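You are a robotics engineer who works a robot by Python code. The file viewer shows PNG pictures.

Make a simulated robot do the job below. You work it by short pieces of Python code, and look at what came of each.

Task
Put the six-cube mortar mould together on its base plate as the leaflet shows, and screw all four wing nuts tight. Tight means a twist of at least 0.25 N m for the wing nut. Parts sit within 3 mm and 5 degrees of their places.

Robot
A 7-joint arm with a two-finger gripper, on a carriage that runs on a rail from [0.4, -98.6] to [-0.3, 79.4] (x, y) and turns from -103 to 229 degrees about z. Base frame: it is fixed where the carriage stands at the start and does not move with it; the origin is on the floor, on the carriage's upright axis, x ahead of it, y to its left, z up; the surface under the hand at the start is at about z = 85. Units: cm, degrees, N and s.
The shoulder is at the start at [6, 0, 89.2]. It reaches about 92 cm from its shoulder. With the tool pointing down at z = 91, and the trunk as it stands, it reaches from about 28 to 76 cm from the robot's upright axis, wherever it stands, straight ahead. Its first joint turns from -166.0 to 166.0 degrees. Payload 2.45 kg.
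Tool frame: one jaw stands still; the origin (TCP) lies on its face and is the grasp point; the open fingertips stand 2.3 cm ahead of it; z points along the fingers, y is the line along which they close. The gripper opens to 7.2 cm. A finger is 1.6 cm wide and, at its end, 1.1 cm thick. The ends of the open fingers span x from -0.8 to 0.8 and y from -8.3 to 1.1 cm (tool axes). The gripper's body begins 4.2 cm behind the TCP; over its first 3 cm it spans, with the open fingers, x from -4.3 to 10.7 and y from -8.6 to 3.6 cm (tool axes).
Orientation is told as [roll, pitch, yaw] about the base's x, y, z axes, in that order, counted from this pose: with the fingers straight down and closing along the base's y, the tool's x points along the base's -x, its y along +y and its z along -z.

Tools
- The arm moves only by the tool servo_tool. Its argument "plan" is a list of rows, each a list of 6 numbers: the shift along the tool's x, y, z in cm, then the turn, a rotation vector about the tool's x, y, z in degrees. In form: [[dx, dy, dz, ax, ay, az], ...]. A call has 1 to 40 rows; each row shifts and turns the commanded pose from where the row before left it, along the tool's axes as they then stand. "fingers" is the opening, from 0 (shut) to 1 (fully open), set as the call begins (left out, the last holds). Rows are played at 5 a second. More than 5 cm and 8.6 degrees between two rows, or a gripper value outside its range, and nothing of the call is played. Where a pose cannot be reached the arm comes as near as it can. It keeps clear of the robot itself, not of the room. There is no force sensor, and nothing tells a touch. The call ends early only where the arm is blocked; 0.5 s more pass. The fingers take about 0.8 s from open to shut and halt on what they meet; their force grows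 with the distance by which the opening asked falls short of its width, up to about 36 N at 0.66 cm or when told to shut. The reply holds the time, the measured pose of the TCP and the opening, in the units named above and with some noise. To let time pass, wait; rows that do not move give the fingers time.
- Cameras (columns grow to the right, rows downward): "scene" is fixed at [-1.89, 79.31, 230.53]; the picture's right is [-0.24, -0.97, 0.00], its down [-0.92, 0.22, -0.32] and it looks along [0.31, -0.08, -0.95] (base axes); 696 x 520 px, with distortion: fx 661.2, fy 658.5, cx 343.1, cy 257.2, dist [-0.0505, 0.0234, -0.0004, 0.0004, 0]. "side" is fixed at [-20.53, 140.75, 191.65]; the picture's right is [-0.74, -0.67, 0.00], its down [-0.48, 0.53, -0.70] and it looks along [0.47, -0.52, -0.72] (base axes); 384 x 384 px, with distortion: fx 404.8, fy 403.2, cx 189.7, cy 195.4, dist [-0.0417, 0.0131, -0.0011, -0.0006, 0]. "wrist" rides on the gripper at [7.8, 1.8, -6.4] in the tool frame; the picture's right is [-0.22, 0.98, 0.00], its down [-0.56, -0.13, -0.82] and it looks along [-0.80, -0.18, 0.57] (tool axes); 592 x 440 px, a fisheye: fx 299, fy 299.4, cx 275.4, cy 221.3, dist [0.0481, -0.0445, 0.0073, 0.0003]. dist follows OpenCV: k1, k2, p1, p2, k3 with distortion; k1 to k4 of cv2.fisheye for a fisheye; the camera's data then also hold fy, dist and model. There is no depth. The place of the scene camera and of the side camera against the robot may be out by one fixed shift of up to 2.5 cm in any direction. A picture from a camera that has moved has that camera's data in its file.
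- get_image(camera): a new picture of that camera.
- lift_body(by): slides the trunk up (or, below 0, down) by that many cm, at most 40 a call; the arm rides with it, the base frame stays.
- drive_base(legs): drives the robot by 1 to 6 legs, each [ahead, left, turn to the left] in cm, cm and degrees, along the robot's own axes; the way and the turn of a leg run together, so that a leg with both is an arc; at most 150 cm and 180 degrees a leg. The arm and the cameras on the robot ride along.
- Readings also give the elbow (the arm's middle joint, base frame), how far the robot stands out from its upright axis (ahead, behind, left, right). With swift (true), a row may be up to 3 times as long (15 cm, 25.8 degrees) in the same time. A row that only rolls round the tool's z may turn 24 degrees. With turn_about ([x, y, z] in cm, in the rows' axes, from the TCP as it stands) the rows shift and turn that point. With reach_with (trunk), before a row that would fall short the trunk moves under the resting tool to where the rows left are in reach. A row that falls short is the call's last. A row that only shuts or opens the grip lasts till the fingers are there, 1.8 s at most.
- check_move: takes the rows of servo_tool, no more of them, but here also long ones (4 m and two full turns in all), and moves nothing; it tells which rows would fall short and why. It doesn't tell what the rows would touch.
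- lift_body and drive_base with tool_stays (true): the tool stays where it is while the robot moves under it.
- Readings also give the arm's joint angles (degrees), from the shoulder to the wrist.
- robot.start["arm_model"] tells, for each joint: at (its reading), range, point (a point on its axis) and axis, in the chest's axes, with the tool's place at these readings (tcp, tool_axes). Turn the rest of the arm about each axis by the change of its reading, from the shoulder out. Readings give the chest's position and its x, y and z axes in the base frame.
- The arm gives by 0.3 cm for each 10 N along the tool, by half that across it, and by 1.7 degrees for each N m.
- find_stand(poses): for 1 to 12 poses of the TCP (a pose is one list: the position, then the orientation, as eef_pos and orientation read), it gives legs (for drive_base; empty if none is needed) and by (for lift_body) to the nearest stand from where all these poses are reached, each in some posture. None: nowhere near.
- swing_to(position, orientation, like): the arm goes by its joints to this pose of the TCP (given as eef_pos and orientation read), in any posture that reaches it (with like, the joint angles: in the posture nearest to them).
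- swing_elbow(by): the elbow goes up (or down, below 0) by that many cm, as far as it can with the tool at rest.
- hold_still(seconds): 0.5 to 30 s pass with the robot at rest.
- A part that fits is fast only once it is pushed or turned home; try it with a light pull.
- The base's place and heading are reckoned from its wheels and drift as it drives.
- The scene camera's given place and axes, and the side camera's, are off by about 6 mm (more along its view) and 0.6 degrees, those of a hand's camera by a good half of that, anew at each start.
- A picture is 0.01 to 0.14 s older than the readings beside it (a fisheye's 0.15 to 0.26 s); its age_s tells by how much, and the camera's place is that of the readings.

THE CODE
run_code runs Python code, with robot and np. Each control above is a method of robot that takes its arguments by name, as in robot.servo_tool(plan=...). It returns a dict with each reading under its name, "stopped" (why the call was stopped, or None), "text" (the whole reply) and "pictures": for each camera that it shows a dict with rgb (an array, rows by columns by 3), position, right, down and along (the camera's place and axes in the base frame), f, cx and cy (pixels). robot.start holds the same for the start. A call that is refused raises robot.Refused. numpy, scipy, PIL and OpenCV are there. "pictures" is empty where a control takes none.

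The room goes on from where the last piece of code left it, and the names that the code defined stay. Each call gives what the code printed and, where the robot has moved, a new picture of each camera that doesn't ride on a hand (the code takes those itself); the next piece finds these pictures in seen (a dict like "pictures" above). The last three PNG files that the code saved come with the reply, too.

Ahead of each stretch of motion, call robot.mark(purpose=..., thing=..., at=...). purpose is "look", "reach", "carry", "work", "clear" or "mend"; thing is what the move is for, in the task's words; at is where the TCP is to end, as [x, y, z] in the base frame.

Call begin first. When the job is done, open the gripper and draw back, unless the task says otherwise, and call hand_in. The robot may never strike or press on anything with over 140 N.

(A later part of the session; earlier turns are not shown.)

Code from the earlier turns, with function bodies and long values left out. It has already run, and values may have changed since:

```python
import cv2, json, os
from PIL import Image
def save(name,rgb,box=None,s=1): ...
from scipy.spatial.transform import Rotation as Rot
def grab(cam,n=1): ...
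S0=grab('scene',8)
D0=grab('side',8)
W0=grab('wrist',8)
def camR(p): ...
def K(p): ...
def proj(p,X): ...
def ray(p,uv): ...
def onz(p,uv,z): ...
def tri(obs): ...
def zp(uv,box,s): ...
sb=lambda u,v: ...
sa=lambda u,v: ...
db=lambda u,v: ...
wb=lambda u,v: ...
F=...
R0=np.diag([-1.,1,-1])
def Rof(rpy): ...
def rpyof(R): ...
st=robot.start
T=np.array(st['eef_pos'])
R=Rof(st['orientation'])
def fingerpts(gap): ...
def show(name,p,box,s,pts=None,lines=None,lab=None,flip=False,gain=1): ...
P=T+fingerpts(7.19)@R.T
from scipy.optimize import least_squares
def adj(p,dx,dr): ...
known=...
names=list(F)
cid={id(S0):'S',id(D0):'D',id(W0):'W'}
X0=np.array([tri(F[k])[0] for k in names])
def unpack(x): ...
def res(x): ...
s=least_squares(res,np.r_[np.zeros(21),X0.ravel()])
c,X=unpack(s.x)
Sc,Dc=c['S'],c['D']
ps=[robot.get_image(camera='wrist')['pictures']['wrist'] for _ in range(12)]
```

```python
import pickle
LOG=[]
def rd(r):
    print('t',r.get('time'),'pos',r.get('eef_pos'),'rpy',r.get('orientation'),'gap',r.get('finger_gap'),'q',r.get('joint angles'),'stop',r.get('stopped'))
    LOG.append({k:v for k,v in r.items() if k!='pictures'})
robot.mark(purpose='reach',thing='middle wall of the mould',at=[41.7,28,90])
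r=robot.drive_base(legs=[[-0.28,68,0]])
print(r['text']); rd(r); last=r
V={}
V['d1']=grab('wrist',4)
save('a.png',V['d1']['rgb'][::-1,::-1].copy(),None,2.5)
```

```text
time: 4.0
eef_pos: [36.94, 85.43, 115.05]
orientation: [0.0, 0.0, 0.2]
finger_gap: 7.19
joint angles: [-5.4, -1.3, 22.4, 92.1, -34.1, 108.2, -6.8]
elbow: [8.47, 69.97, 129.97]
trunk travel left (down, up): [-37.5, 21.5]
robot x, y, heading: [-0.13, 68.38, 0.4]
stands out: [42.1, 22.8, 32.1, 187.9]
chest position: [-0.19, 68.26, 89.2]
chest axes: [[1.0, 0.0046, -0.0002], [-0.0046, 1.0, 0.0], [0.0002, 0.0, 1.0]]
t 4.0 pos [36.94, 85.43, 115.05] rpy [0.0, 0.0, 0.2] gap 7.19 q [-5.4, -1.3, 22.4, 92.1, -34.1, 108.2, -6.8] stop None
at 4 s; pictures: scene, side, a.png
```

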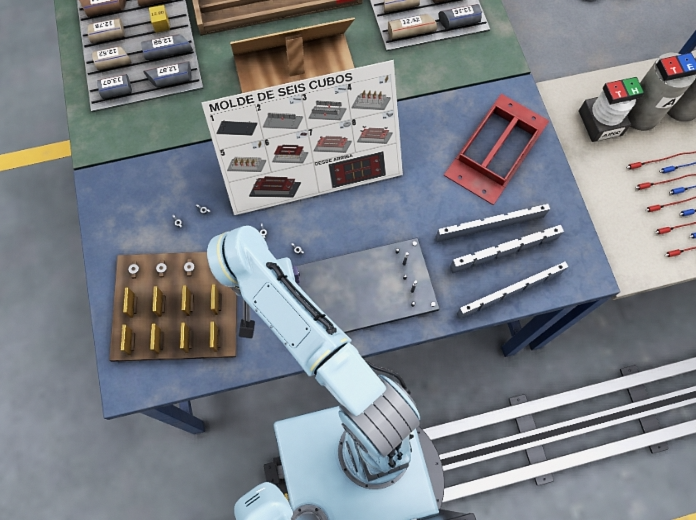

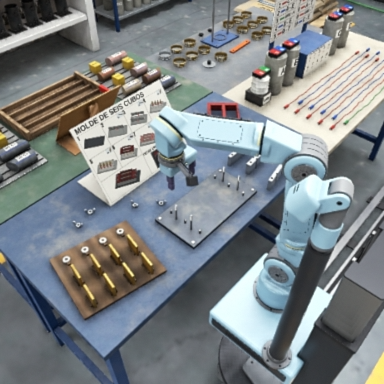

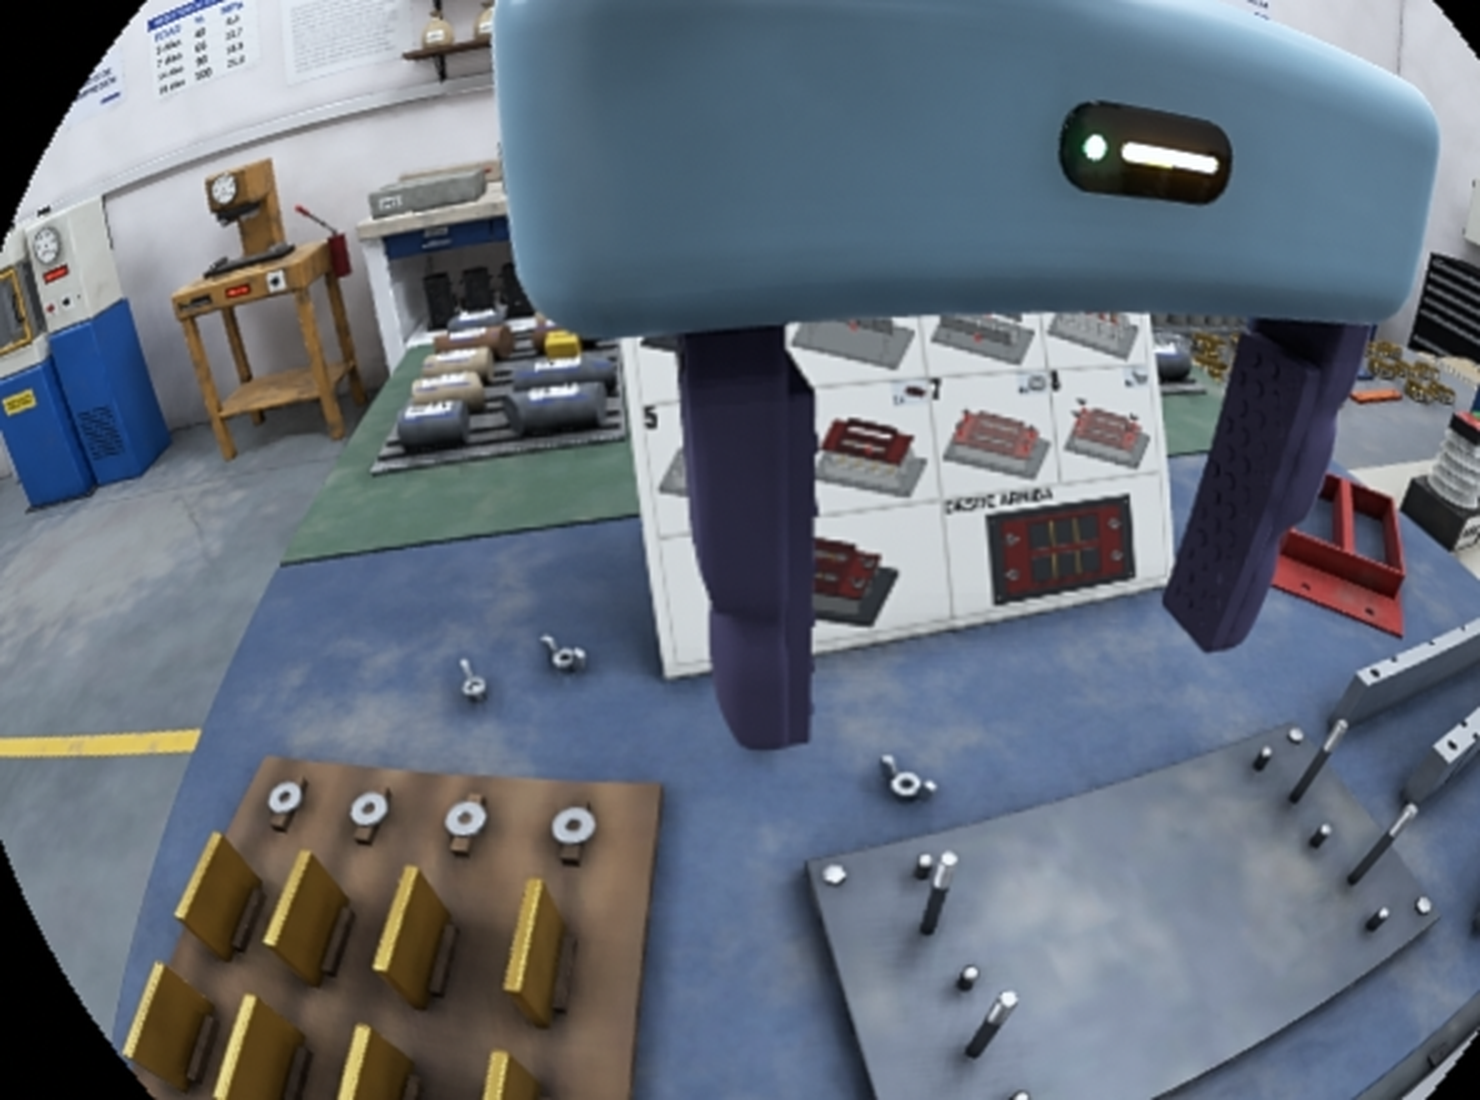

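```python
from scipy.spatial.transform import Slerp
def Ry(yaw,roll=0,pitch=0): return Rof([roll,pitch,yaw])
class C: pass
C.T=np.array(r['eef_pos'],float); C.R=Rof(r['orientation'])
def rows_from(poses,T=None,R=None):
    T=C.T if T is None else T; R=C.R if R is None else R; out=[]
    for t,Rn in poses:
        out.append(np.r_[R.T@(t-T),Rot.from_matrix(R.T@Rn).as_rotvec(degrees=True)].tolist()); T,R=t,Rn
    return out
def path(wps,v=4.5,w=8.2,blend=3.0,ease=True,vend=None):
    # wps: list of (pos,R); returns poses, corners rounded, eased at both ends
    Ps=[C.T]+[np.array(p,float) for p,_ in wps]; Rs=[C.R]+[q for _,q in wps]
    P=[Ps[0]]; Q=[Rs[0]]; 
    for i in range(1,len(Ps)):
        n=max(2,int(max(np.linalg.norm(Ps[i]-Ps[i-1])/0.1,Rot.from_matrix(Rs[i-1].T@Rs[i]).magnitude()*57.3/0.3)))
        sl=Slerp([0,1],Rot.from_matrix([Rs[i-1],Rs[i]]))
        ts=np.linspace(0,1,n+1)[1:]
        P+=list(Ps[i-1]+np.outer(ts,Ps[i]-Ps[i-1])); Q+=list(sl(ts).as_matrix())
    P=np.array(P); Q=np.array(Q); N=len(P)
    if blend>0 and len(wps)>1:
        h=int(blend/0.1); cs=np.vstack([np.zeros(3),np.cumsum(P,0)]); P2=P.copy()
        for i in range(N):
            k=min(h,i,N-1-i); P2[i]=(cs[i+k+1]-cs[i-k])/(2*k+1)
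        P=P2
    dp=np.linalg.norm(np.diff(P,axis=0),axis=1); da=np.degrees(Rot.from_matrix(np.einsum('nji,njk->nik',Q[:-1],Q[1:])).magnitude())
    s=np.r_[0,np.cumsum(dp)]; vv=np.full(N-1,v,float)
    if ease:
        ve=min(v,vend if vend else 1.2); m=(s[:-1]+s[1:])/2
        vv=np.minimum(v,np.minimum(np.sqrt(min(v,1.2)**2+3.0*m),np.sqrt(ve**2+2.0*(s[-1]-m))))
    dt=np.maximum(dp/vv,da/w); t=np.r_[0,np.cumsum(dt)]; n=max(1,int(np.ceil(t[-1]-1e-6)))
    idx=[min(N-1,int(np.searchsorted(t,t[-1]*(k+1)/n-1e-9))) for k in range(n)]; idx[-1]=N-1
    return [(P[i],Q[i]) for i in idx]
def play(poses,fingers=None,quiet=False,**kw):
    global last
    for i in range(0,len(poses),40):
        ch=poses[i:i+40]; a=dict(plan=rows_from(ch),**kw)
        if fingers is not None and i==0: a['fingers']=float(fingers)
        r=robot.servo_tool(**a); last=r
        C.T,C.R=ch[-1][0].copy(),ch[-1][1].copy()
        LOG.append({**{k:v for k,v in r.items() if k!='pictures'},'cT':C.T.copy(),'cR':C.R.copy()})
        e=np.array(r['eef_pos'])-C.T; er=Rot.from_matrix(Rof(r['orientation'])@C.R.T).as_rotvec(degrees=True)
        if not quiet or r['stopped']: print('t',r['time'],'pos',r['eef_pos'],'rpy',r['orientation'],'gap',r['finger_gap'],'err',e,er,'q',r['joint angles'],'rows',len(ch))
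        if r['stopped']:
            print('STOPPED',r['text']); raise RuntimeError('stopped')
    return r
def go(wps,fingers=None,quiet=False,**kw): return play(path(wps,**kw),fingers,quiet)
def check(wps,**kw):
    print(robot.check_move(plan=rows_from([(np.array(p,float),q) for p,q in wps]))['text'])
def snap(name,n=1):
    p=grab('wrist',n); p['T']=np.array(last['eef_pos']); p['R']=Rof(last['orientation']); p['cT']=C.T.copy(); p['cR']=C.R.copy(); p['gap']=last['finger_gap']; p['q']=last['joint angles']; V[name]=p; return p
def full(name,p,s=2.5): save(name,p['rgb'][::-1,::-1].copy(),None,s)
V['d1'].update(T=C.T.copy(),R=C.R.copy(),cT=C.T.copy(),cR=C.R.copy(),gap=7.19)
check([((39,72,108),Ry(-30)),((41,58,104),Ry(-62)),((42.8,28,98),Ry(-85)),((42.8,28,89),Ry(-85)),((42.8,28,98),Ry(-85)),((41.7,64.5,98),Ry(-90)),((35,64.5,90),Ry(-90)),((49.5,29,89),Ry(-90))])
r=go([((38.5,72,108),Ry(-32))]); print(r['text'],r['pictures'].keys())
full('a.png',snap('p1',3))
```

```text
every row is in reach
t 5.6 pos [38.42, 71.95, 107.82] rpy [0.3, 0.3, -32.1] gap 7.19 err [-0.08 -0.05 -0.18] [ 0.41  0.1  -0.1 ] q [5.8, -4.8, 10.7, 108.4, -25.7, 91.2, 9.8] rows 6
time: 5.6
eef_pos: [38.42, 71.95, 107.82]
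orientation: [0.3, 0.3, -32.1]
finger_gap: 7.19
joint angles: [5.8, -4.8, 10.7, 108.4, -25.7, 91.2, 9.8]
elbow: [6.07, 69.16, 130.32]
joints allow a turn about the tool's z of: [160.0, -180.0]
trunk travel left (down, up): [-37.5, 21.5]
robot x, y, heading: [-0.13, 68.42, 0.4]
stands out: [44.5, 22.8, 32.0, 188.0]
chest position: [-0.2, 68.3, 89.2]
chest axes: [[1.0, 0.0046, 0.0001], [-0.0046, 1.0, 0.0], [-0.0001, 0.0, 1.0]] dict_keys([])
at 6 s; pictures: scene, side, a.png
```

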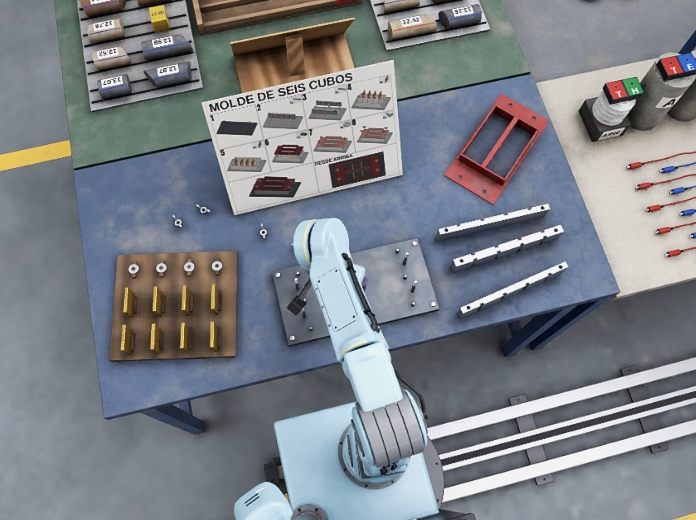

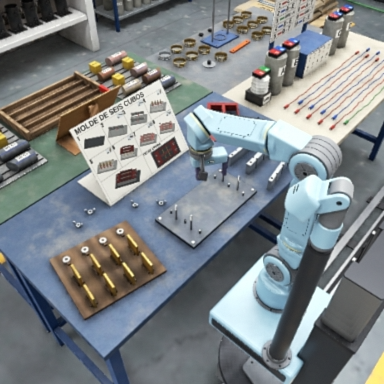

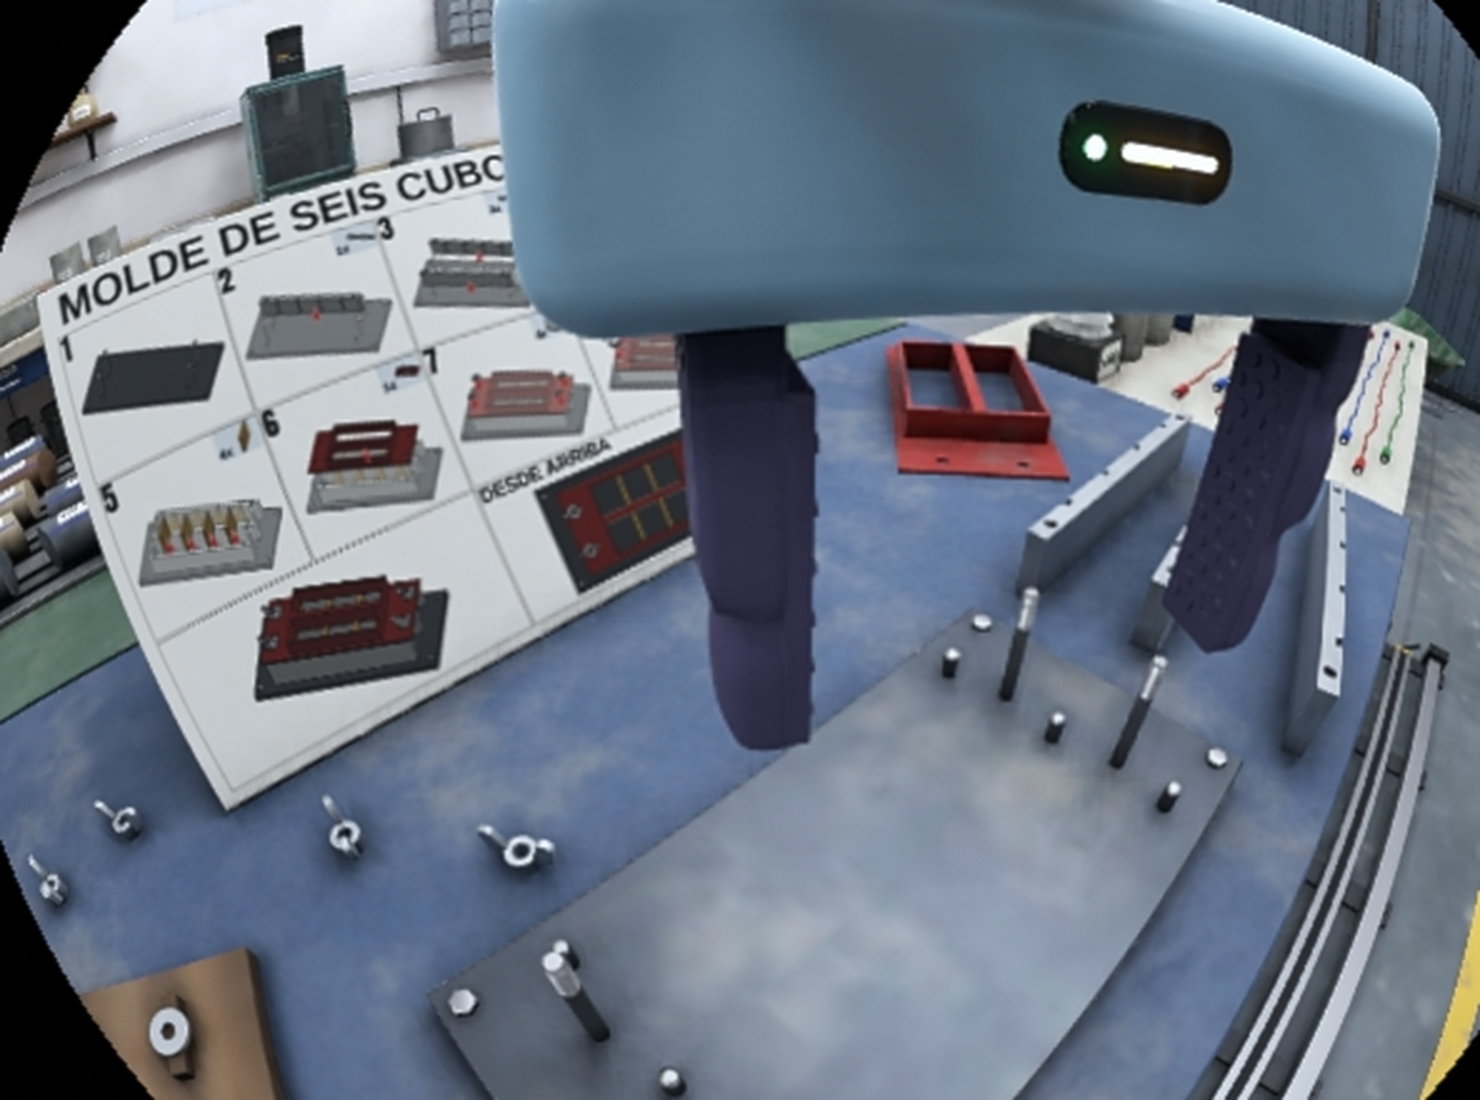

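```python
p0=robot.start['pictures']['wrist']; T0=np.array(st['eef_pos']); Rs0=Rof(st['orientation'])
for p,T_,R_ in[(p0,T0,Rs0),(V['d1'],V['d1']['T'],V['d1']['R']),(V['p1'],V['p1']['T'],V['p1']['R']),(grab('wrist'),V['p1']['T'],V['p1']['R'])]:
    print(p['position'],p['age_s'],np.round(R_.T@(p['position']-T_),3).tolist(),np.round(camR(p)@R_,4).tolist())
q=grab('wrist'); print(np.abs(q['rgb'].astype(int)-V['p1']['rgb']).mean())
V['p1']['rgb']=q['rgb']
r=go([((41,54,102.5),Ry(-72))],fingers=0.62)
p=snap('p2'); print(p['position'],p['age_s'],np.round(p['R'].T@(p['position']-p['T']),3))
full('a.png',p)
```

```text
[ 29.43  18.68 121.54] 0.227 [7.639, 1.72, -6.533] [[-0.217, 0.9762, 0.0002], [-0.5623, -0.1248, -0.8175], [-0.798, -0.1775, 0.5759]]
[ 29.09  86.98 121.58] 0.22 [7.845, 1.577, -6.53] [[-0.2161, 0.9764, -0.0003], [-0.5602, -0.1242, -0.819], [-0.7997, -0.1769, 0.5738]]
[ 32.77  77.49 114.45] 0.247 [7.765, 1.725, -6.58] [[-0.2166, 0.9763, 0.0032], [-0.5604, -0.1217, -0.8192], [-0.7994, -0.1792, 0.5734]]
[ 32.77  77.49 114.45] 0.247 [7.765, 1.725, -6.58] [[-0.2166, 0.9763, 0.0032], [-0.5604, -0.1217, -0.8192], [-0.7994, -0.1792, 0.5734]]
1.1930858415233416
t 7.5 pos [40.88, 53.9, 102.4] rpy [0.0, 0.1, -71.8] gap 4.48 err [-0.12 -0.1  -0.1 ] [0.1  0.03 0.2 ] q [19.4, 4.1, -3.6, 108.5, -22.4, 79.8, 26.3] rows 7
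[ 40.36  61.78 108.82] 0.222 [ 7.66  1.97 -6.41]
at 7 s; pictures: scene, side, a.png
```

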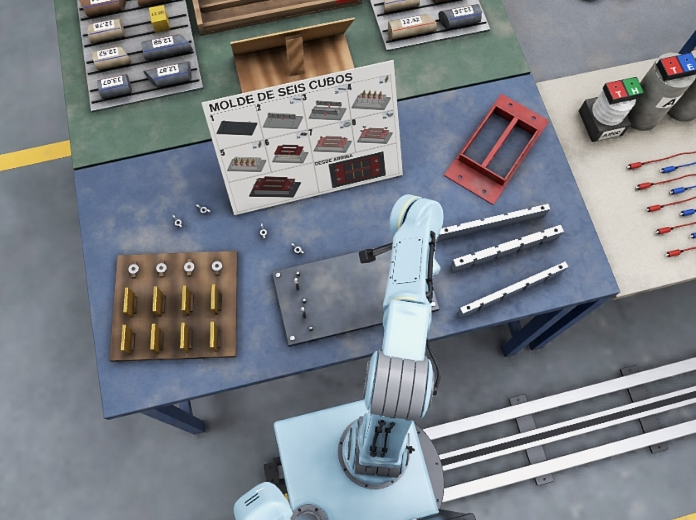

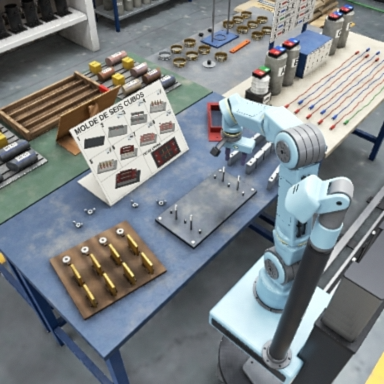

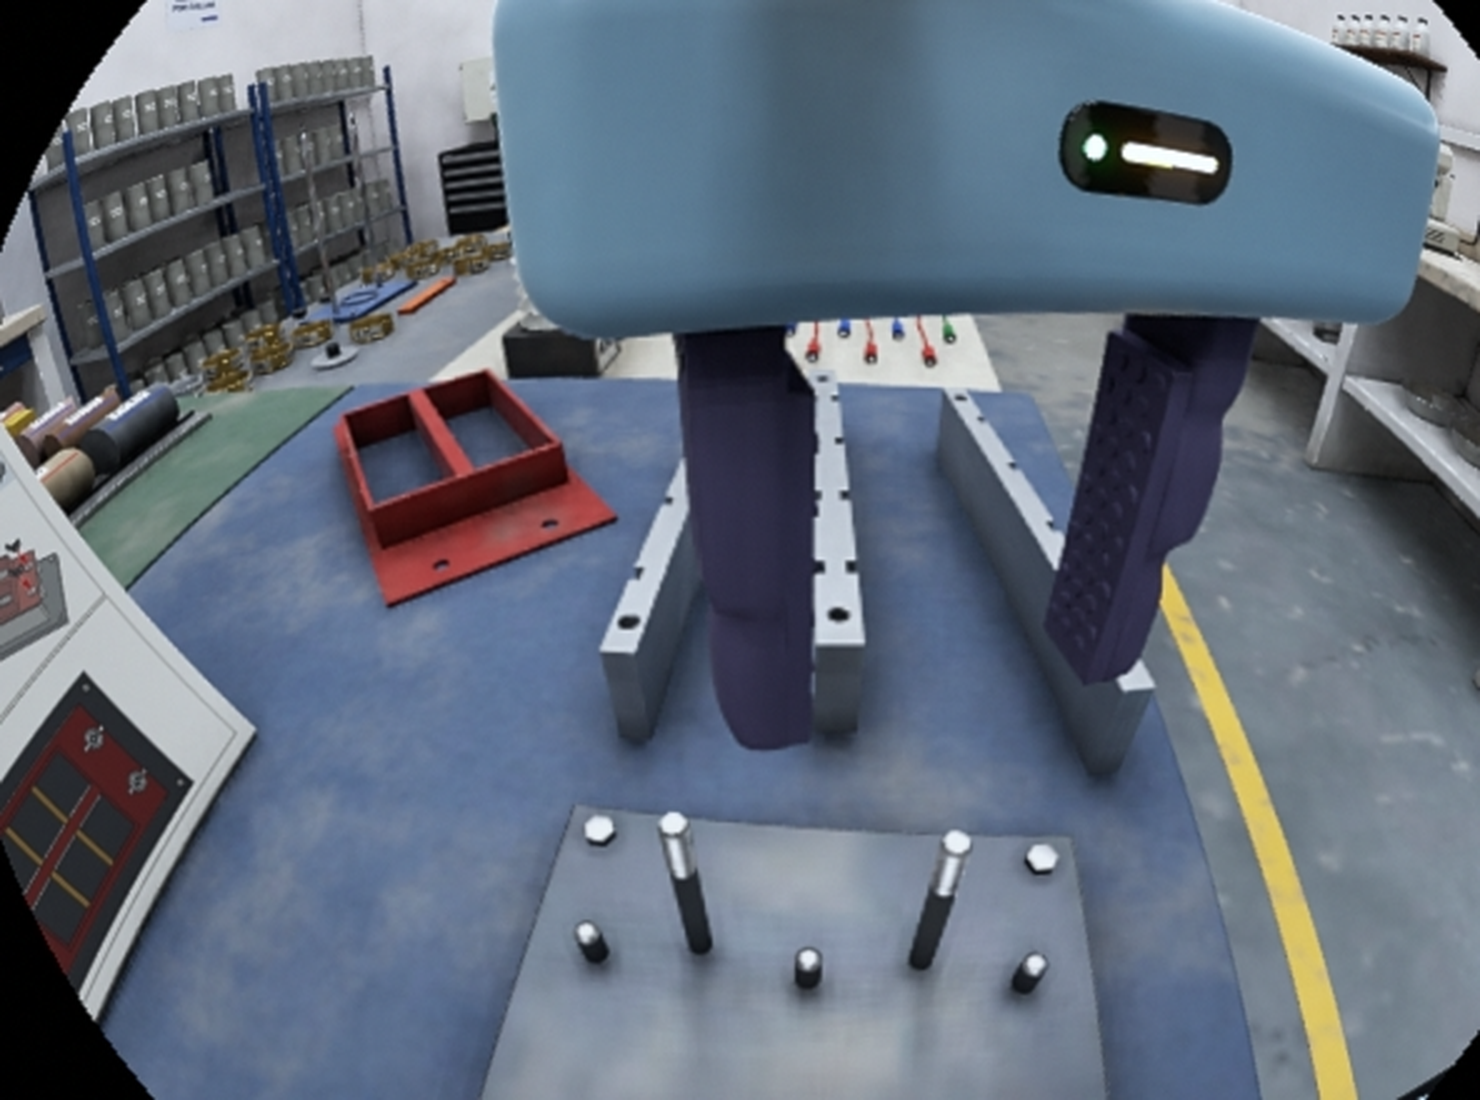

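```python
V['p2']['rgb']=grab('wrist',6)['rgb']
def flipcam(p):
    q=dict(p); q['rgb']=p['rgb'][::-1,::-1].copy(); H,W=q['rgb'].shape[:2]
    q['right']=-np.array(p['right']); q['down']=-np.array(p['down']); q['cx']=W-1-p['cx']; q['cy']=H-1-p['cy']; return q
V['w0']=dict(W0,T=T0,R=Rs0,cT=T0,cR=Rs0,gap=7.19)
for k in list(V): V[k]=flipcam(V[k])
def snap(name,n=5):
    p=flipcam(grab('wrist',n)); p['T']=np.array(last['eef_pos']); p['R']=Rof(last['orientation']); p['cT']=C.T.copy(); p['cR']=C.R.copy(); p['gap']=last['finger_gap']; p['q']=last['joint angles']; V[name]=p; return p
def full(name,p,s=2,**kw): show(name,p,(0,0,592,440),s,**kw)
show('a.png',V['p2'],(215,310,445,410),6)
show('b.png',V['p1'],(360,180,550,335),7)
show('c.png',V['d1'],(310,270,592,440),5)
```

```text
at 7 s; pictures: a.png, b.png, c.png
```

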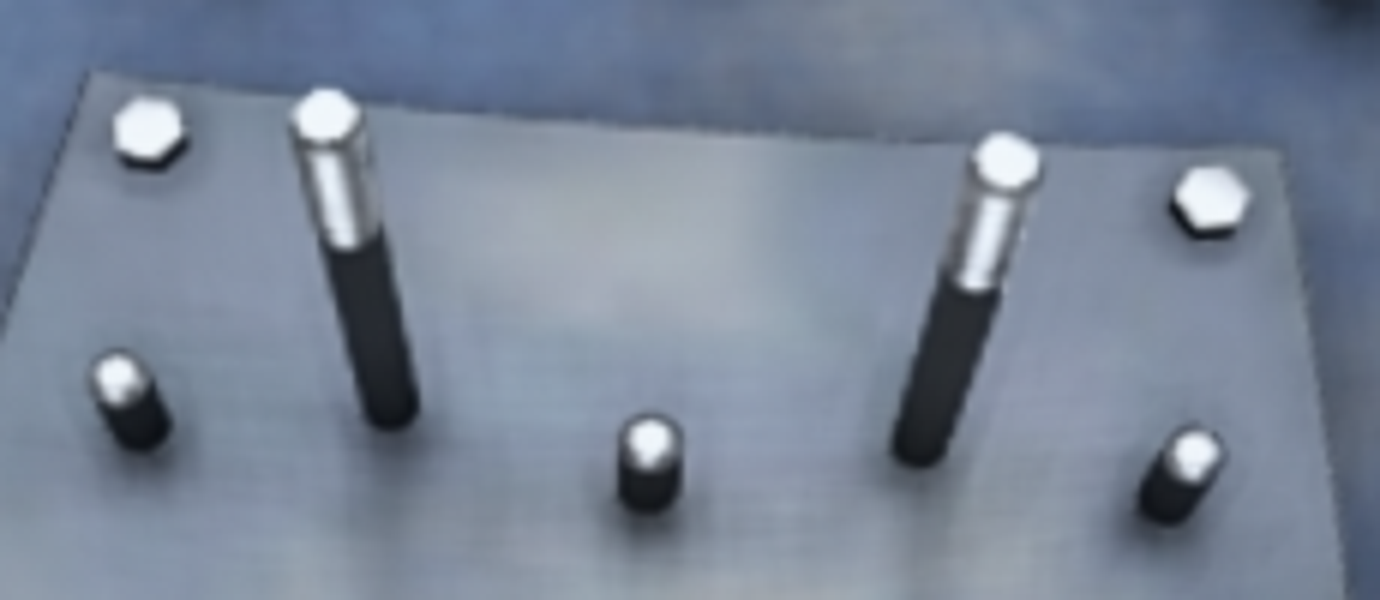

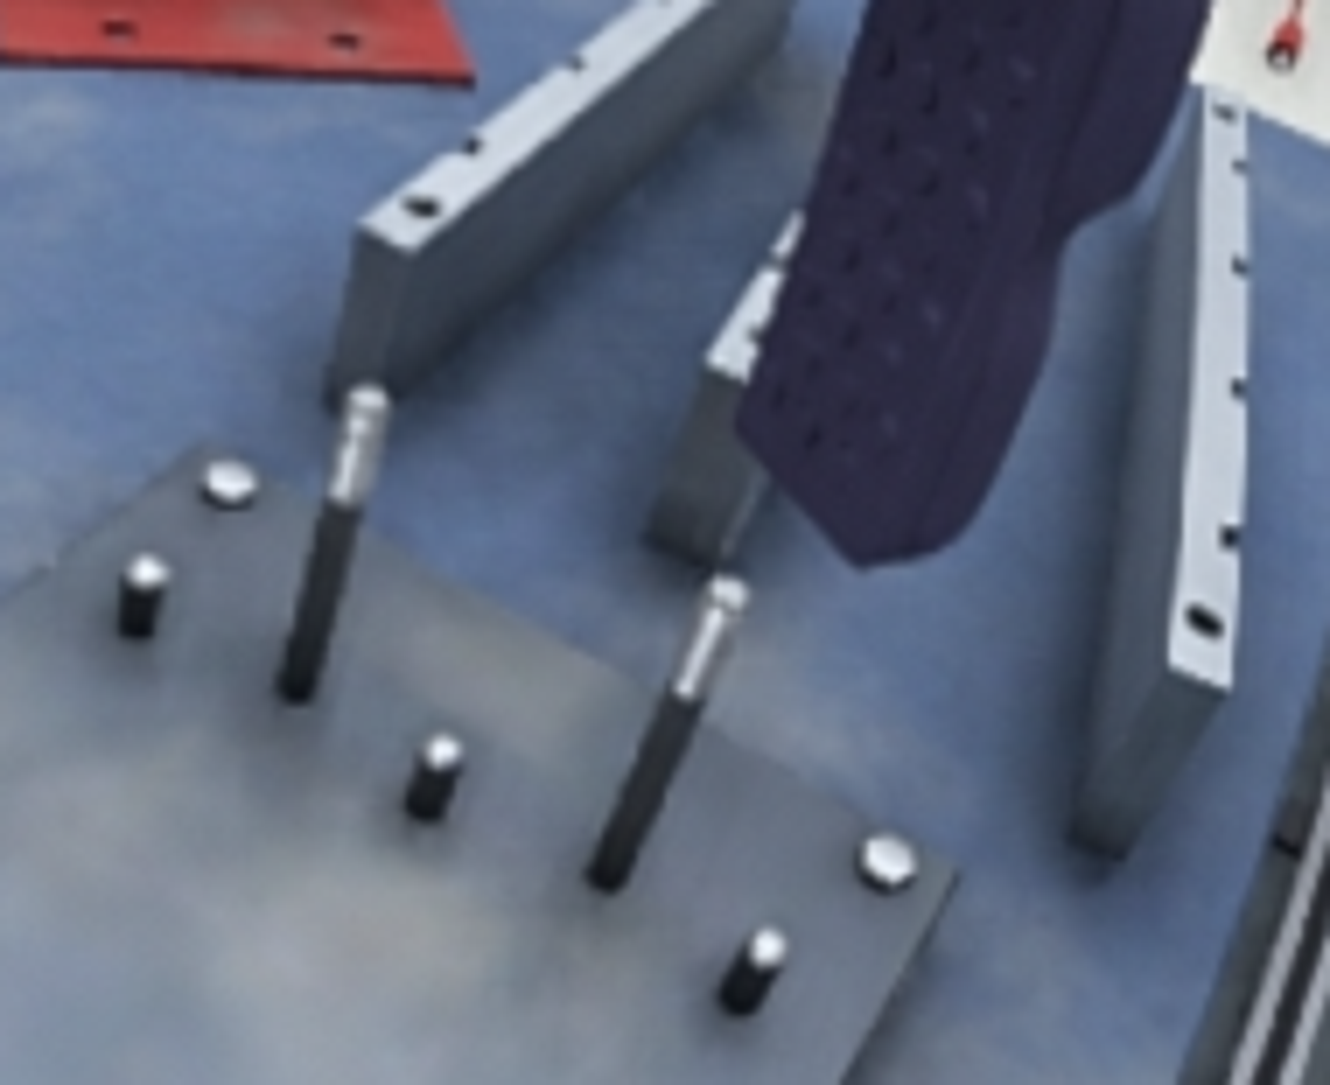

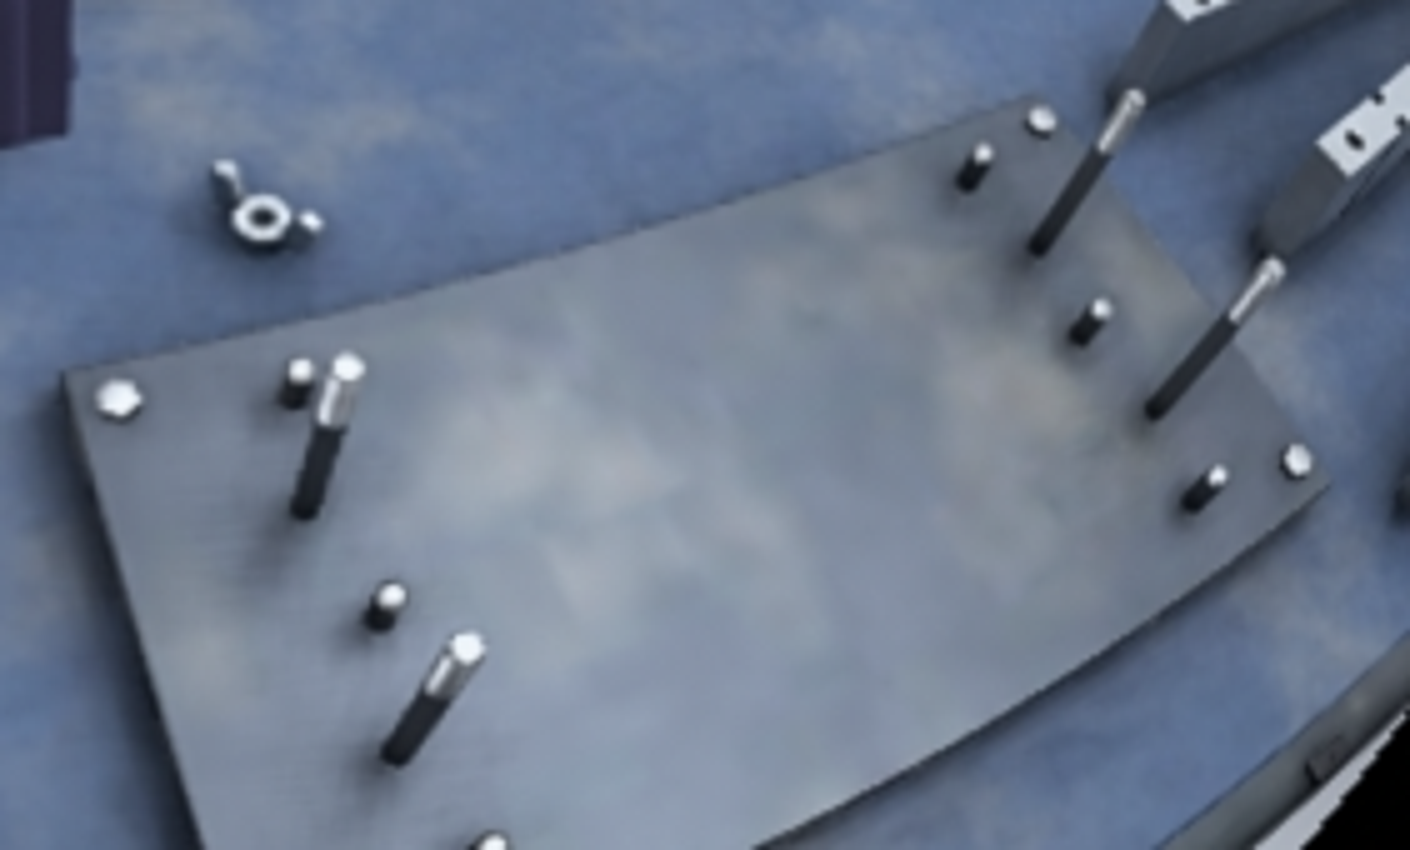

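```python
show('a.png',V['p2'],(125,135,475,315),4)
show('b.png',V['p1'],(0,300,300,440),5)
show('c.png',V['d1'],(40,235,300,440),5)
```

```text
at 7 s; pictures: a.png, b.png, c.png
```

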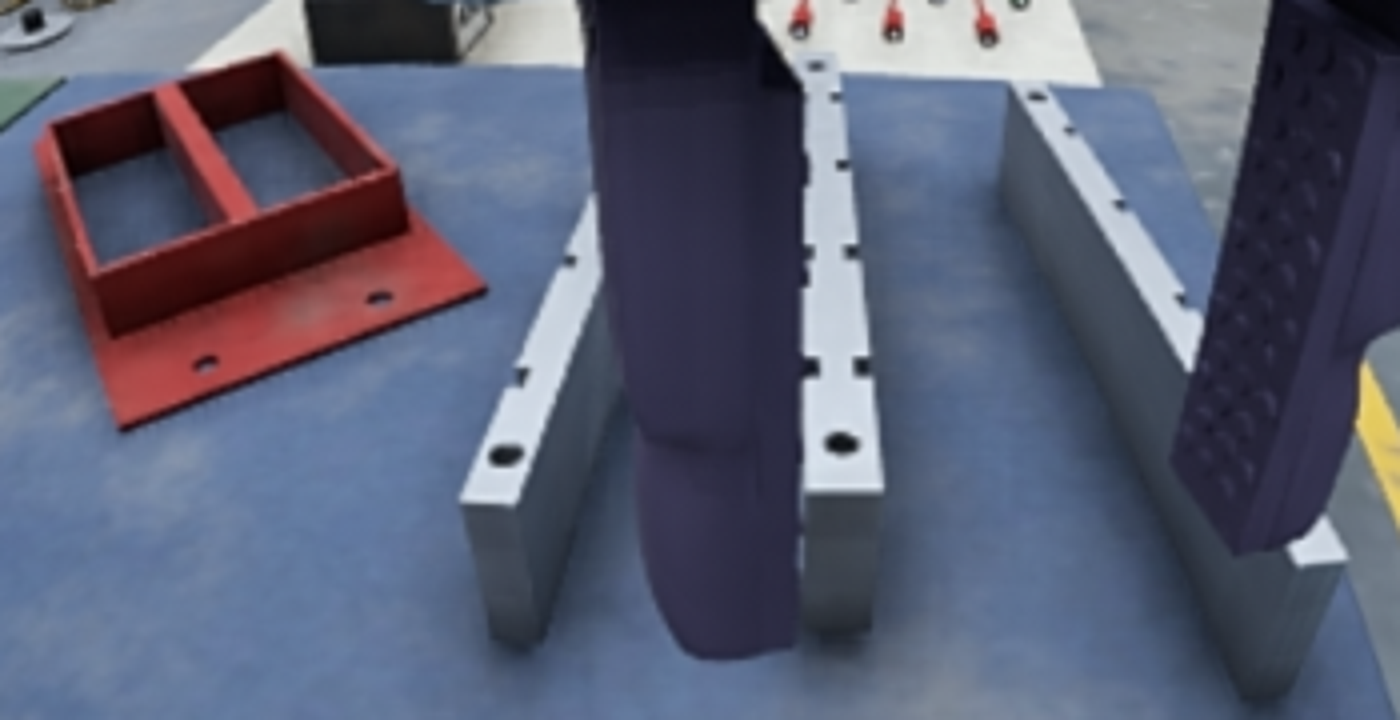

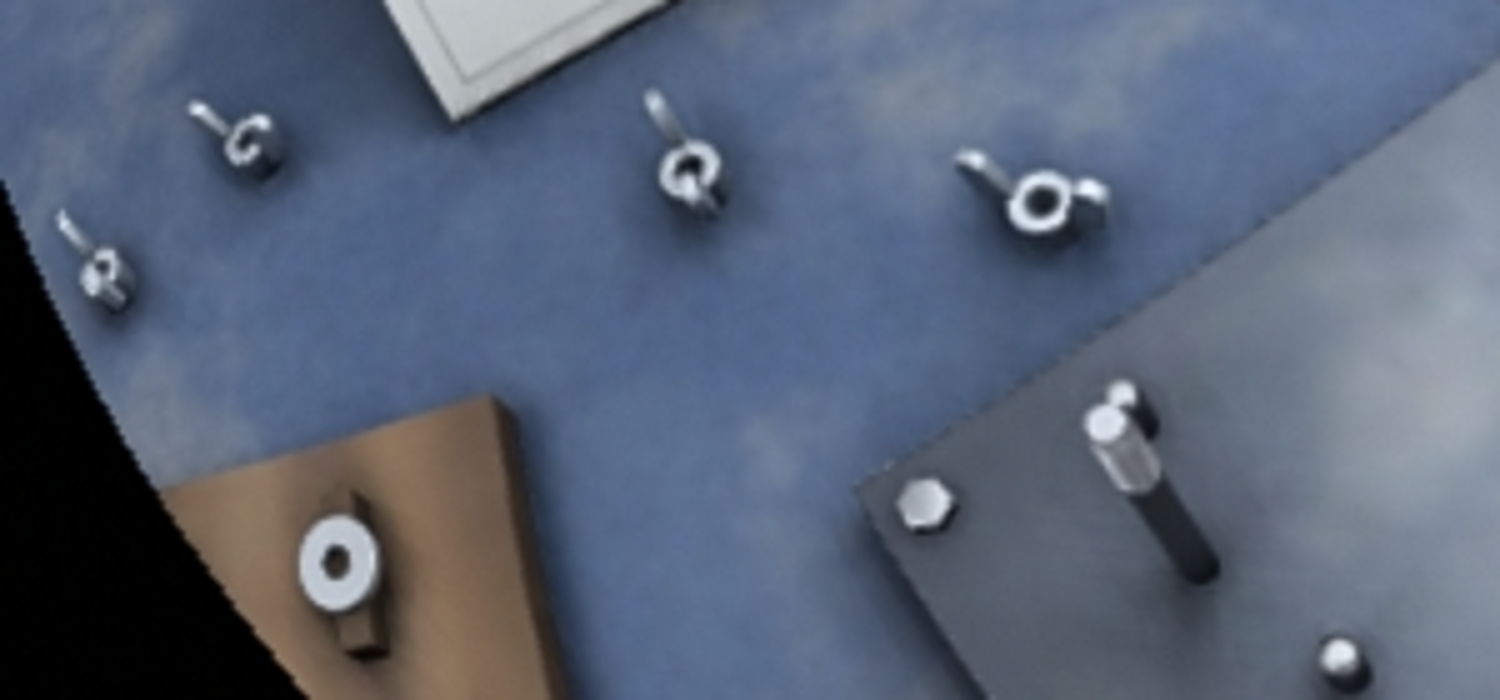

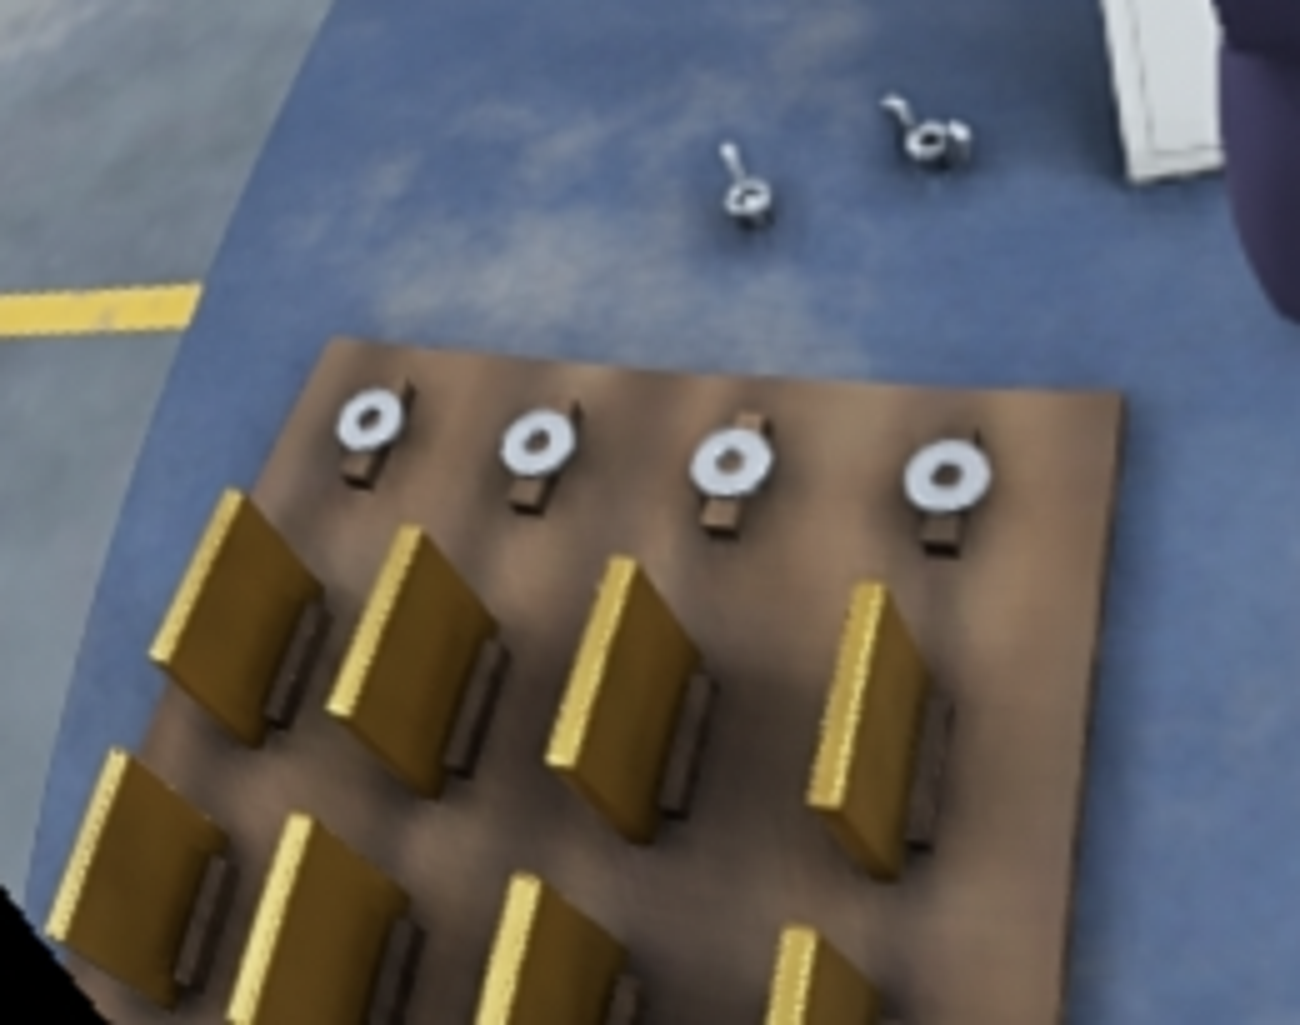

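```python
OBS={}
def add(view,box,s,**pts):
    for k,uv in pts.items(): OBS.setdefault(k,{})[view]=zp(uv,box,s)
add('p2',(215,310),6,boltFR=(149,128),boltNR=(1211,198),studFR=(327,115),studNR=(1006,160),pinFR=(117,374),pinMR=(651,438),pinNR=(1195,452),sbFR=(390,405),sbNR=(920,442),pbFR=(144,426),pbMR=(649,488),pbNR=(1167,499),cFR=(91,70),cNR=(1283,150))
add('p1',(360,180),7,boltFR=(230,481),boltNR=(887,858),studFR=(368,400),studNR=(728,591),pinFR=(147,568),pinMR=(443,747),pinNR=(768,943),sbFR=(297,687),sbNR=(607,874),pbFR=(137,622),pbMR=(426,804),pbNR=(739,998),cNR=(960,875),farL=(421,206),nearL=(1204,620),nearR=(1225,109),fh1=(118,28),fh2=(344,40),fc2=(474,76))
add('d1',(310,270),5,boltFL=(119,398),boltFR=(1041,120),boltNR=(1297,460),studFL=(348,366),studNL=(467,647),studFR=(1135,98),studNR=(1274,268),pinFL=(301,369),pinML=(392,594),pinFR=(984,152),pinMR=(1101,307),pinNR=(1218,473),sbFL=(305,508),sbNL=(395,754),sbFR=(1039,246),sbNR=(1155,410),pbFR=(967,184),pbMR=(1081,337),pbNR=(1192,503),pbML=(380,618),cFL=(66,374),cNR=(1330,485),midL=(1355,139),n4=(261,217))
add('p2',(125,135),4,farL=(505,455),midL=(841,443),midR=(817,66),nearR=(1037,96),fh1=(205,363),fh2=(379,298),fc1=(121,427),fc2=(487,288))
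add('p1',(0,300),5,boltFL=(925,503),studFL=(1105,423),pinFL=(1122,392),pinML=(1338,654),sbFL=(1201,566),pbML=(1352,673),cFL=(857,488),n4=(1041,202),n3=(690,170),w4=(338,563),bc=(492,395),lf=(455,120))
add('d1',(40,235),5,w1=(370,419),w2=(539,441),w3=(732,461),w4=(947,475),bc=(1120,394),lf=(1130,180),n2=(930,140),n1=(748,197))
for k,o in F.items():
    for p,uv in o:
        vn={'S':'S','D':'D','W':'w0'}[cid[id(p)]]
        OBS.setdefault(k,{})[vn]=np.array([591,439])-uv if vn=='w0' else uv
add('S',(90,185),5,n2=(567,124),n3=(866,237),w2=(356,413),w3=(495,408))
add('S',(260,80),4,pinFL=(152,772),pinML=(177,879),pinNL=(204,991),pinFR=(549,680),pinMR=(580,786),pinNR=(613,893))
def cam_adj(p,he,dv):
    # he: camera-frame shift(3) and turn(3); dv: world shift(3) and turn(3)
    Cm=camR(p); q=adj(p,Cm.T@he[:3],Cm.T@he[3:]); return adj(q,dv[:3],dv[3:])
from scipy.sparse import lil_matrix
def BA(views,sp=0.07,sr=0.08,verbose=True):
    global HE,PT,CAM
    nm=[k for k in OBS if sum(v in views+['S','D','w0'] for v in OBS[k])>=2]
    base={v:V[v] for v in views}; base.update(S=Sc,D=Dc,w0=V['w0']); vs=list(base)
    X0=np.array([tri([(base[v],uv) for v,uv in OBS[k].items() if v in base])[0] for k in nm])
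    idx={v:[i for i,k in enumerate(nm) if v in OBS[k]] for v in vs}; uvs={v:np.array([OBS[nm[i]][v] for i in idx[v]]) for v in vs}
    n0=6+6*len(vs)
    def cams(x): return {v:(adj(base[v],x[6+6*i:9+6*i],x[9+6*i:12+6*i]) if v in'SD' else cam_adj(base[v],x[:6],x[6+6*i:12+6*i])) for i,v in enumerate(vs)}
    groups=[['boltFL','boltNL','boltNR','boltFR'],['midL','midR','farL','farR','nearL','nearR'],['studFL','studNL','studFR','studNR'],['fh1','fh2','fc1','fc2'],['w1','w2','w3','w4'],['n1','n2','n3','n4'],[k for k in nm if k[:3]=='pin'],[k for k in nm if k[:2] in('sb','pb') or k in('cFL','cNR','cFR')]]
    def res(x):
        c=cams(x); X=x[n0:].reshape(-1,3); r=[x[:3]/0.25,x[3:6]/0.3]
        for i,v in enumerate(vs):
            d=x[6+6*i:12+6*i]
            r.append(d/(np.array([1,1,1,.6,.6,.6]) if v in'SD' else np.array([.5,.5,sp,sr,sr,.5]) if v=='w0' else np.array([sp]*3+[sr]*3)))
            r.append(((proj(c[v],X[idx[v]])-uvs[v])/0.35).ravel())
        for g in groups:
            z=np.array([X[nm.index(k),2] for k in g if k in nm]); r.append((z-z.mean())/0.02)
        for k in nm:
            if k[:2] in('sb','pb'):
                t={'sb':'stud','pb':'pin'}[k[:2]]+k[2:]
                if t in nm: r.append((X[nm.index(k),:2]-X[nm.index(t),:2])/0.02)
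        return np.concatenate(r)
    s=least_squares(res,np.r_[np.zeros(n0),X0.ravel()],loss='soft_l1',f_scale=2,max_nfev=40)
    HE=s.x[:6]; CAM=cams(s.x); PT=dict(zip(nm,s.x[n0:].reshape(-1,3)))
    cov=np.linalg.inv(s.jac.T@s.jac)
    print('cost',s.cost,'HE',np.round(HE,3),'sd',np.sqrt(np.diag(cov))[:6])
    for i,v in enumerate(vs): print(v,s.x[6+6*i:12+6*i],'rms',np.sqrt(((proj(CAM[v],s.x[n0:].reshape(-1,3)[idx[v]])-uvs[v])**2).mean()).round(2))
    if verbose:
        for k in nm: print(k,PT[k],{v:np.round(proj(CAM[v],PT[k])[0]-uv,1).tolist() for v,uv in OBS[k].items() if v in CAM and np.abs(proj(CAM[v],PT[k])[0]-uv).max()>0.6})
BA(['d1','p1','p2'])
```

```text
cost 71.64356166169551 HE [-0.06  0.01  0.07  0.16 -0.24  0.12] sd [0.12 0.21 0.17 0.09 0.18 0.14]
d1 [-0.01 -0.07 -0.08 -0.02  0.05 -0.14] rms 0.16
p1 [ 0.06  0.22  0.17  0.03 -0.03  1.01] rms 0.16
p2 [-0.05 -0.05 -0.03 -0.03 -0.02 -0.04] rms 0.16
S [ 0.24 -0.64  0.28  0.16  0.03  0.09] rms 0.18
D [ 0.07 -0.3   0.47  0.08  0.06  0.1 ] rms 0.29
w0 [ 0.11 -0.23 -0.01 -0.02 -0.02 -0.12] rms 0.12
boltFR [48.45 48.11 86.87] {}
boltNR [33.3  48.02 86.87] {}
studFR [44.25 51.79 93.5 ] {}
studNR [37.48 51.74 93.5 ] {}
pinFR [47.4  52.62 88.15] {}
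pinMR [40.85 52.58 88.15] {}
pinNR [34.29 52.54 88.15] {}
sbFR [44.25 51.79 86.65] {}
sbNR [37.47 51.74 86.65] {}
pbFR [47.39 52.62 86.64] {}
pbMR [40.84 52.59 86.64] {}
pbNR [34.28 52.54 86.64] {}
cNR [31.99 47.07 86.64] {}
farL [48.8  40.85 90.12] {'D': [-0.2, -1.1]}
nearL [29.95 41.35 90.13] {}
nearR [34.08 18.06 90.13] {}
fh1 [63.14 32.21 85.49] {'D': [-0.2, 0.7]}
fh2 [58.05 27.68 85.49] {'D': [-0.1, 0.7]}
fc2 [54.19 26.52 85.47] {}
boltFL [48.28 80.62 86.87] {}
studFL [44.1  76.9  93.51] {}
studNL [37.33 76.84 93.5 ] {}
pinFL [47.28 76.1  88.15] {}
pinML [40.71 76.09 88.15] {}
sbFL [44.1  76.9  86.64] {}
pbML [40.7  76.08 86.64] {}
cFL [49.47 81.71 86.64] {}
midL [40.82 39.58 90.13] {}
n4 [53.55 74.9  86.12] {}
midR [42.89 16.04 90.13] {}
fc1 [64.62 35.89 85.48] {}
n3 [59.66 81.84 86.12] {}
w4 [53.52 93.8  87.42] {}
bc [56.64 88.88 86.04] {}
lf [66.08 87.78 85.44] {}
w1 [ 57.26 112.62  87.42] {}
w2 [ 56.05 106.34  87.42] {}
w3 [ 54.79 100.06  87.42] {}
n2 [68.71 94.61 86.12] {}
n1 [ 66.91 101.07  86.12] {}
boltNL [33.13 80.54 86.87] {}
farR [49.   17.17 90.13] {}
at 7 s; pictures: none, as the robot has not moved
```

```python
r=robot.hold_still(seconds=0.5); rd(r); last=r
a=V['p2']; b=snap('p2b')
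print(a['position'],b['position'],Rot.from_matrix(camR(b).T@camR(a)).as_rotvec(degrees=True))
def track(a,b,uv,win=15):
    ga=cv2.cvtColor(a['rgb'],cv2.COLOR_RGB2GRAY); gb=cv2.cvtColor(b['rgb'],cv2.COLOR_RGB2GRAY)
    o,stt,_=cv2.calcOpticalFlowPyrLK(ga,gb,np.float32(uv)[:,None],None,winSize=(win,win),maxLevel=1,criteria=(3,50,0.001)); return o[:,0].astype(float)
ks=[k for k in OBS if 'p2' in OBS[k]]; uv=np.array([OBS[k]['p2'] for k in ks]); o=track(a,b,uv)
print(np.c_[uv,o-uv])
```

```text
t 8.0 pos [40.86, 53.91, 102.4] rpy [0.0, 0.0, -71.8] gap 4.48 q [19.4, 4.0, -3.6, 108.6, -22.4, 79.7, 26.4] stop None
[ 40.36  61.78 108.82] [ 40.33  61.78 108.81] [-0.06 -0.    0.05]
[[239.42 330.92  -1.04   1.22]
 [416.42 342.58  -0.27   1.45]
 [269.08 328.75  -0.83   1.56]
 [382.25 336.25   0.04   1.79]
 [234.08 371.92  -1.26   1.56]
 [323.08 382.58  -0.63   1.9 ]
 [413.75 384.92  -0.09   1.73]
 [279.58 377.08  -0.79   1.69]
 [367.92 383.25  -0.41   1.76]
 [238.58 380.58  -1.14   1.44]
 [322.75 390.92  -0.61   1.93]
 [409.08 392.75  -0.14   1.68]
 [229.75 321.25  -1.09   1.3 ]
 [428.42 334.58  -0.2    1.6 ]
 [250.88 248.38  -0.87   0.77]
 [383.88 158.62  -0.43   0.78]
 [175.88 225.38  -1.04   0.45]
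 [219.38 209.12  -0.83   0.53]
 [246.38 206.62  -0.99   0.65]
 [334.88 245.38  -0.4    1.  ]
 [328.88 151.12   0.08   0.45]
 [154.88 241.38  -1.51   0.63]]
at 8 s; pictures: scene, side
```

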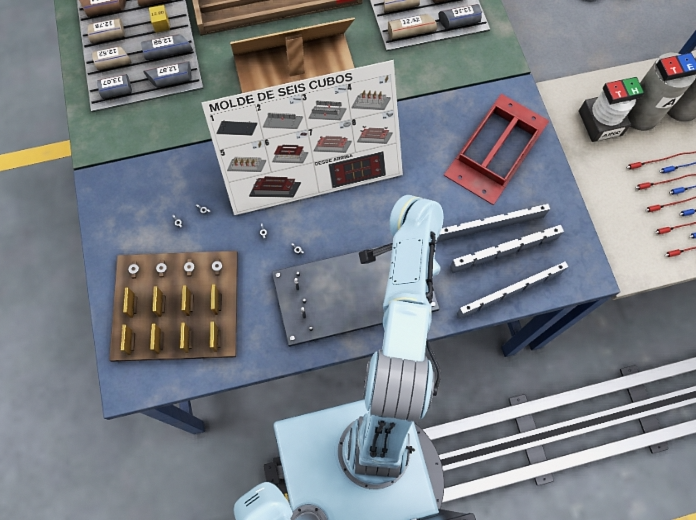

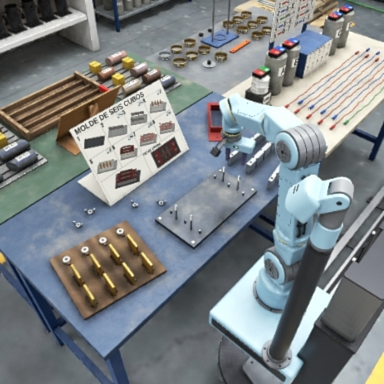

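```python
for k,u in zip(ks,o): OBS[k]['p2b']=u; OBS[k].pop('p2')
def go(wps,fingers=None,quiet=False,rest=0,**kw):
    ps=path(wps,**kw); return play(ps+[ps[-1]]*rest,fingers,quiet)
a,b=PT['midL'],PT['midR']; cm=(a+b)/2; d=a-b; yaw=np.degrees(np.arctan2(d[1],d[0]))-180
print(cm,yaw,np.linalg.norm(d))
Rm=Ry(yaw); t=cm+Rm[:,1]*(1.0+0.5); t[2]=95.0
robot.mark(purpose='reach',thing='middle wall of the mould',at=[*(cm+Rm[:,1]*1.0)[:2],89.0])
r=go([(t+Rm[:,0]*6+[0,0,2.5],Rm),(t,Rm)],rest=2)
p=snap('m1'); full('a.png',p,pts=np.array([PT[k] for k in('midL','midR','farL','farR','nearL','nearR','fh1','fh2')]))
```

```text
[41.86 27.81 90.13] -84.9626829759213 23.632322995930657
t 10.2 pos [43.26, 27.97, 94.86] rpy [0.1, -0.1, -84.9] gap 4.48 err [-0.09  0.03 -0.14] [-0.09 -0.11  0.06] q [39.1, 30.8, -13.0, 83.0, -15.2, 79.1, 9.6] rows 11
at 10 s; pictures: scene, side, a.png
```

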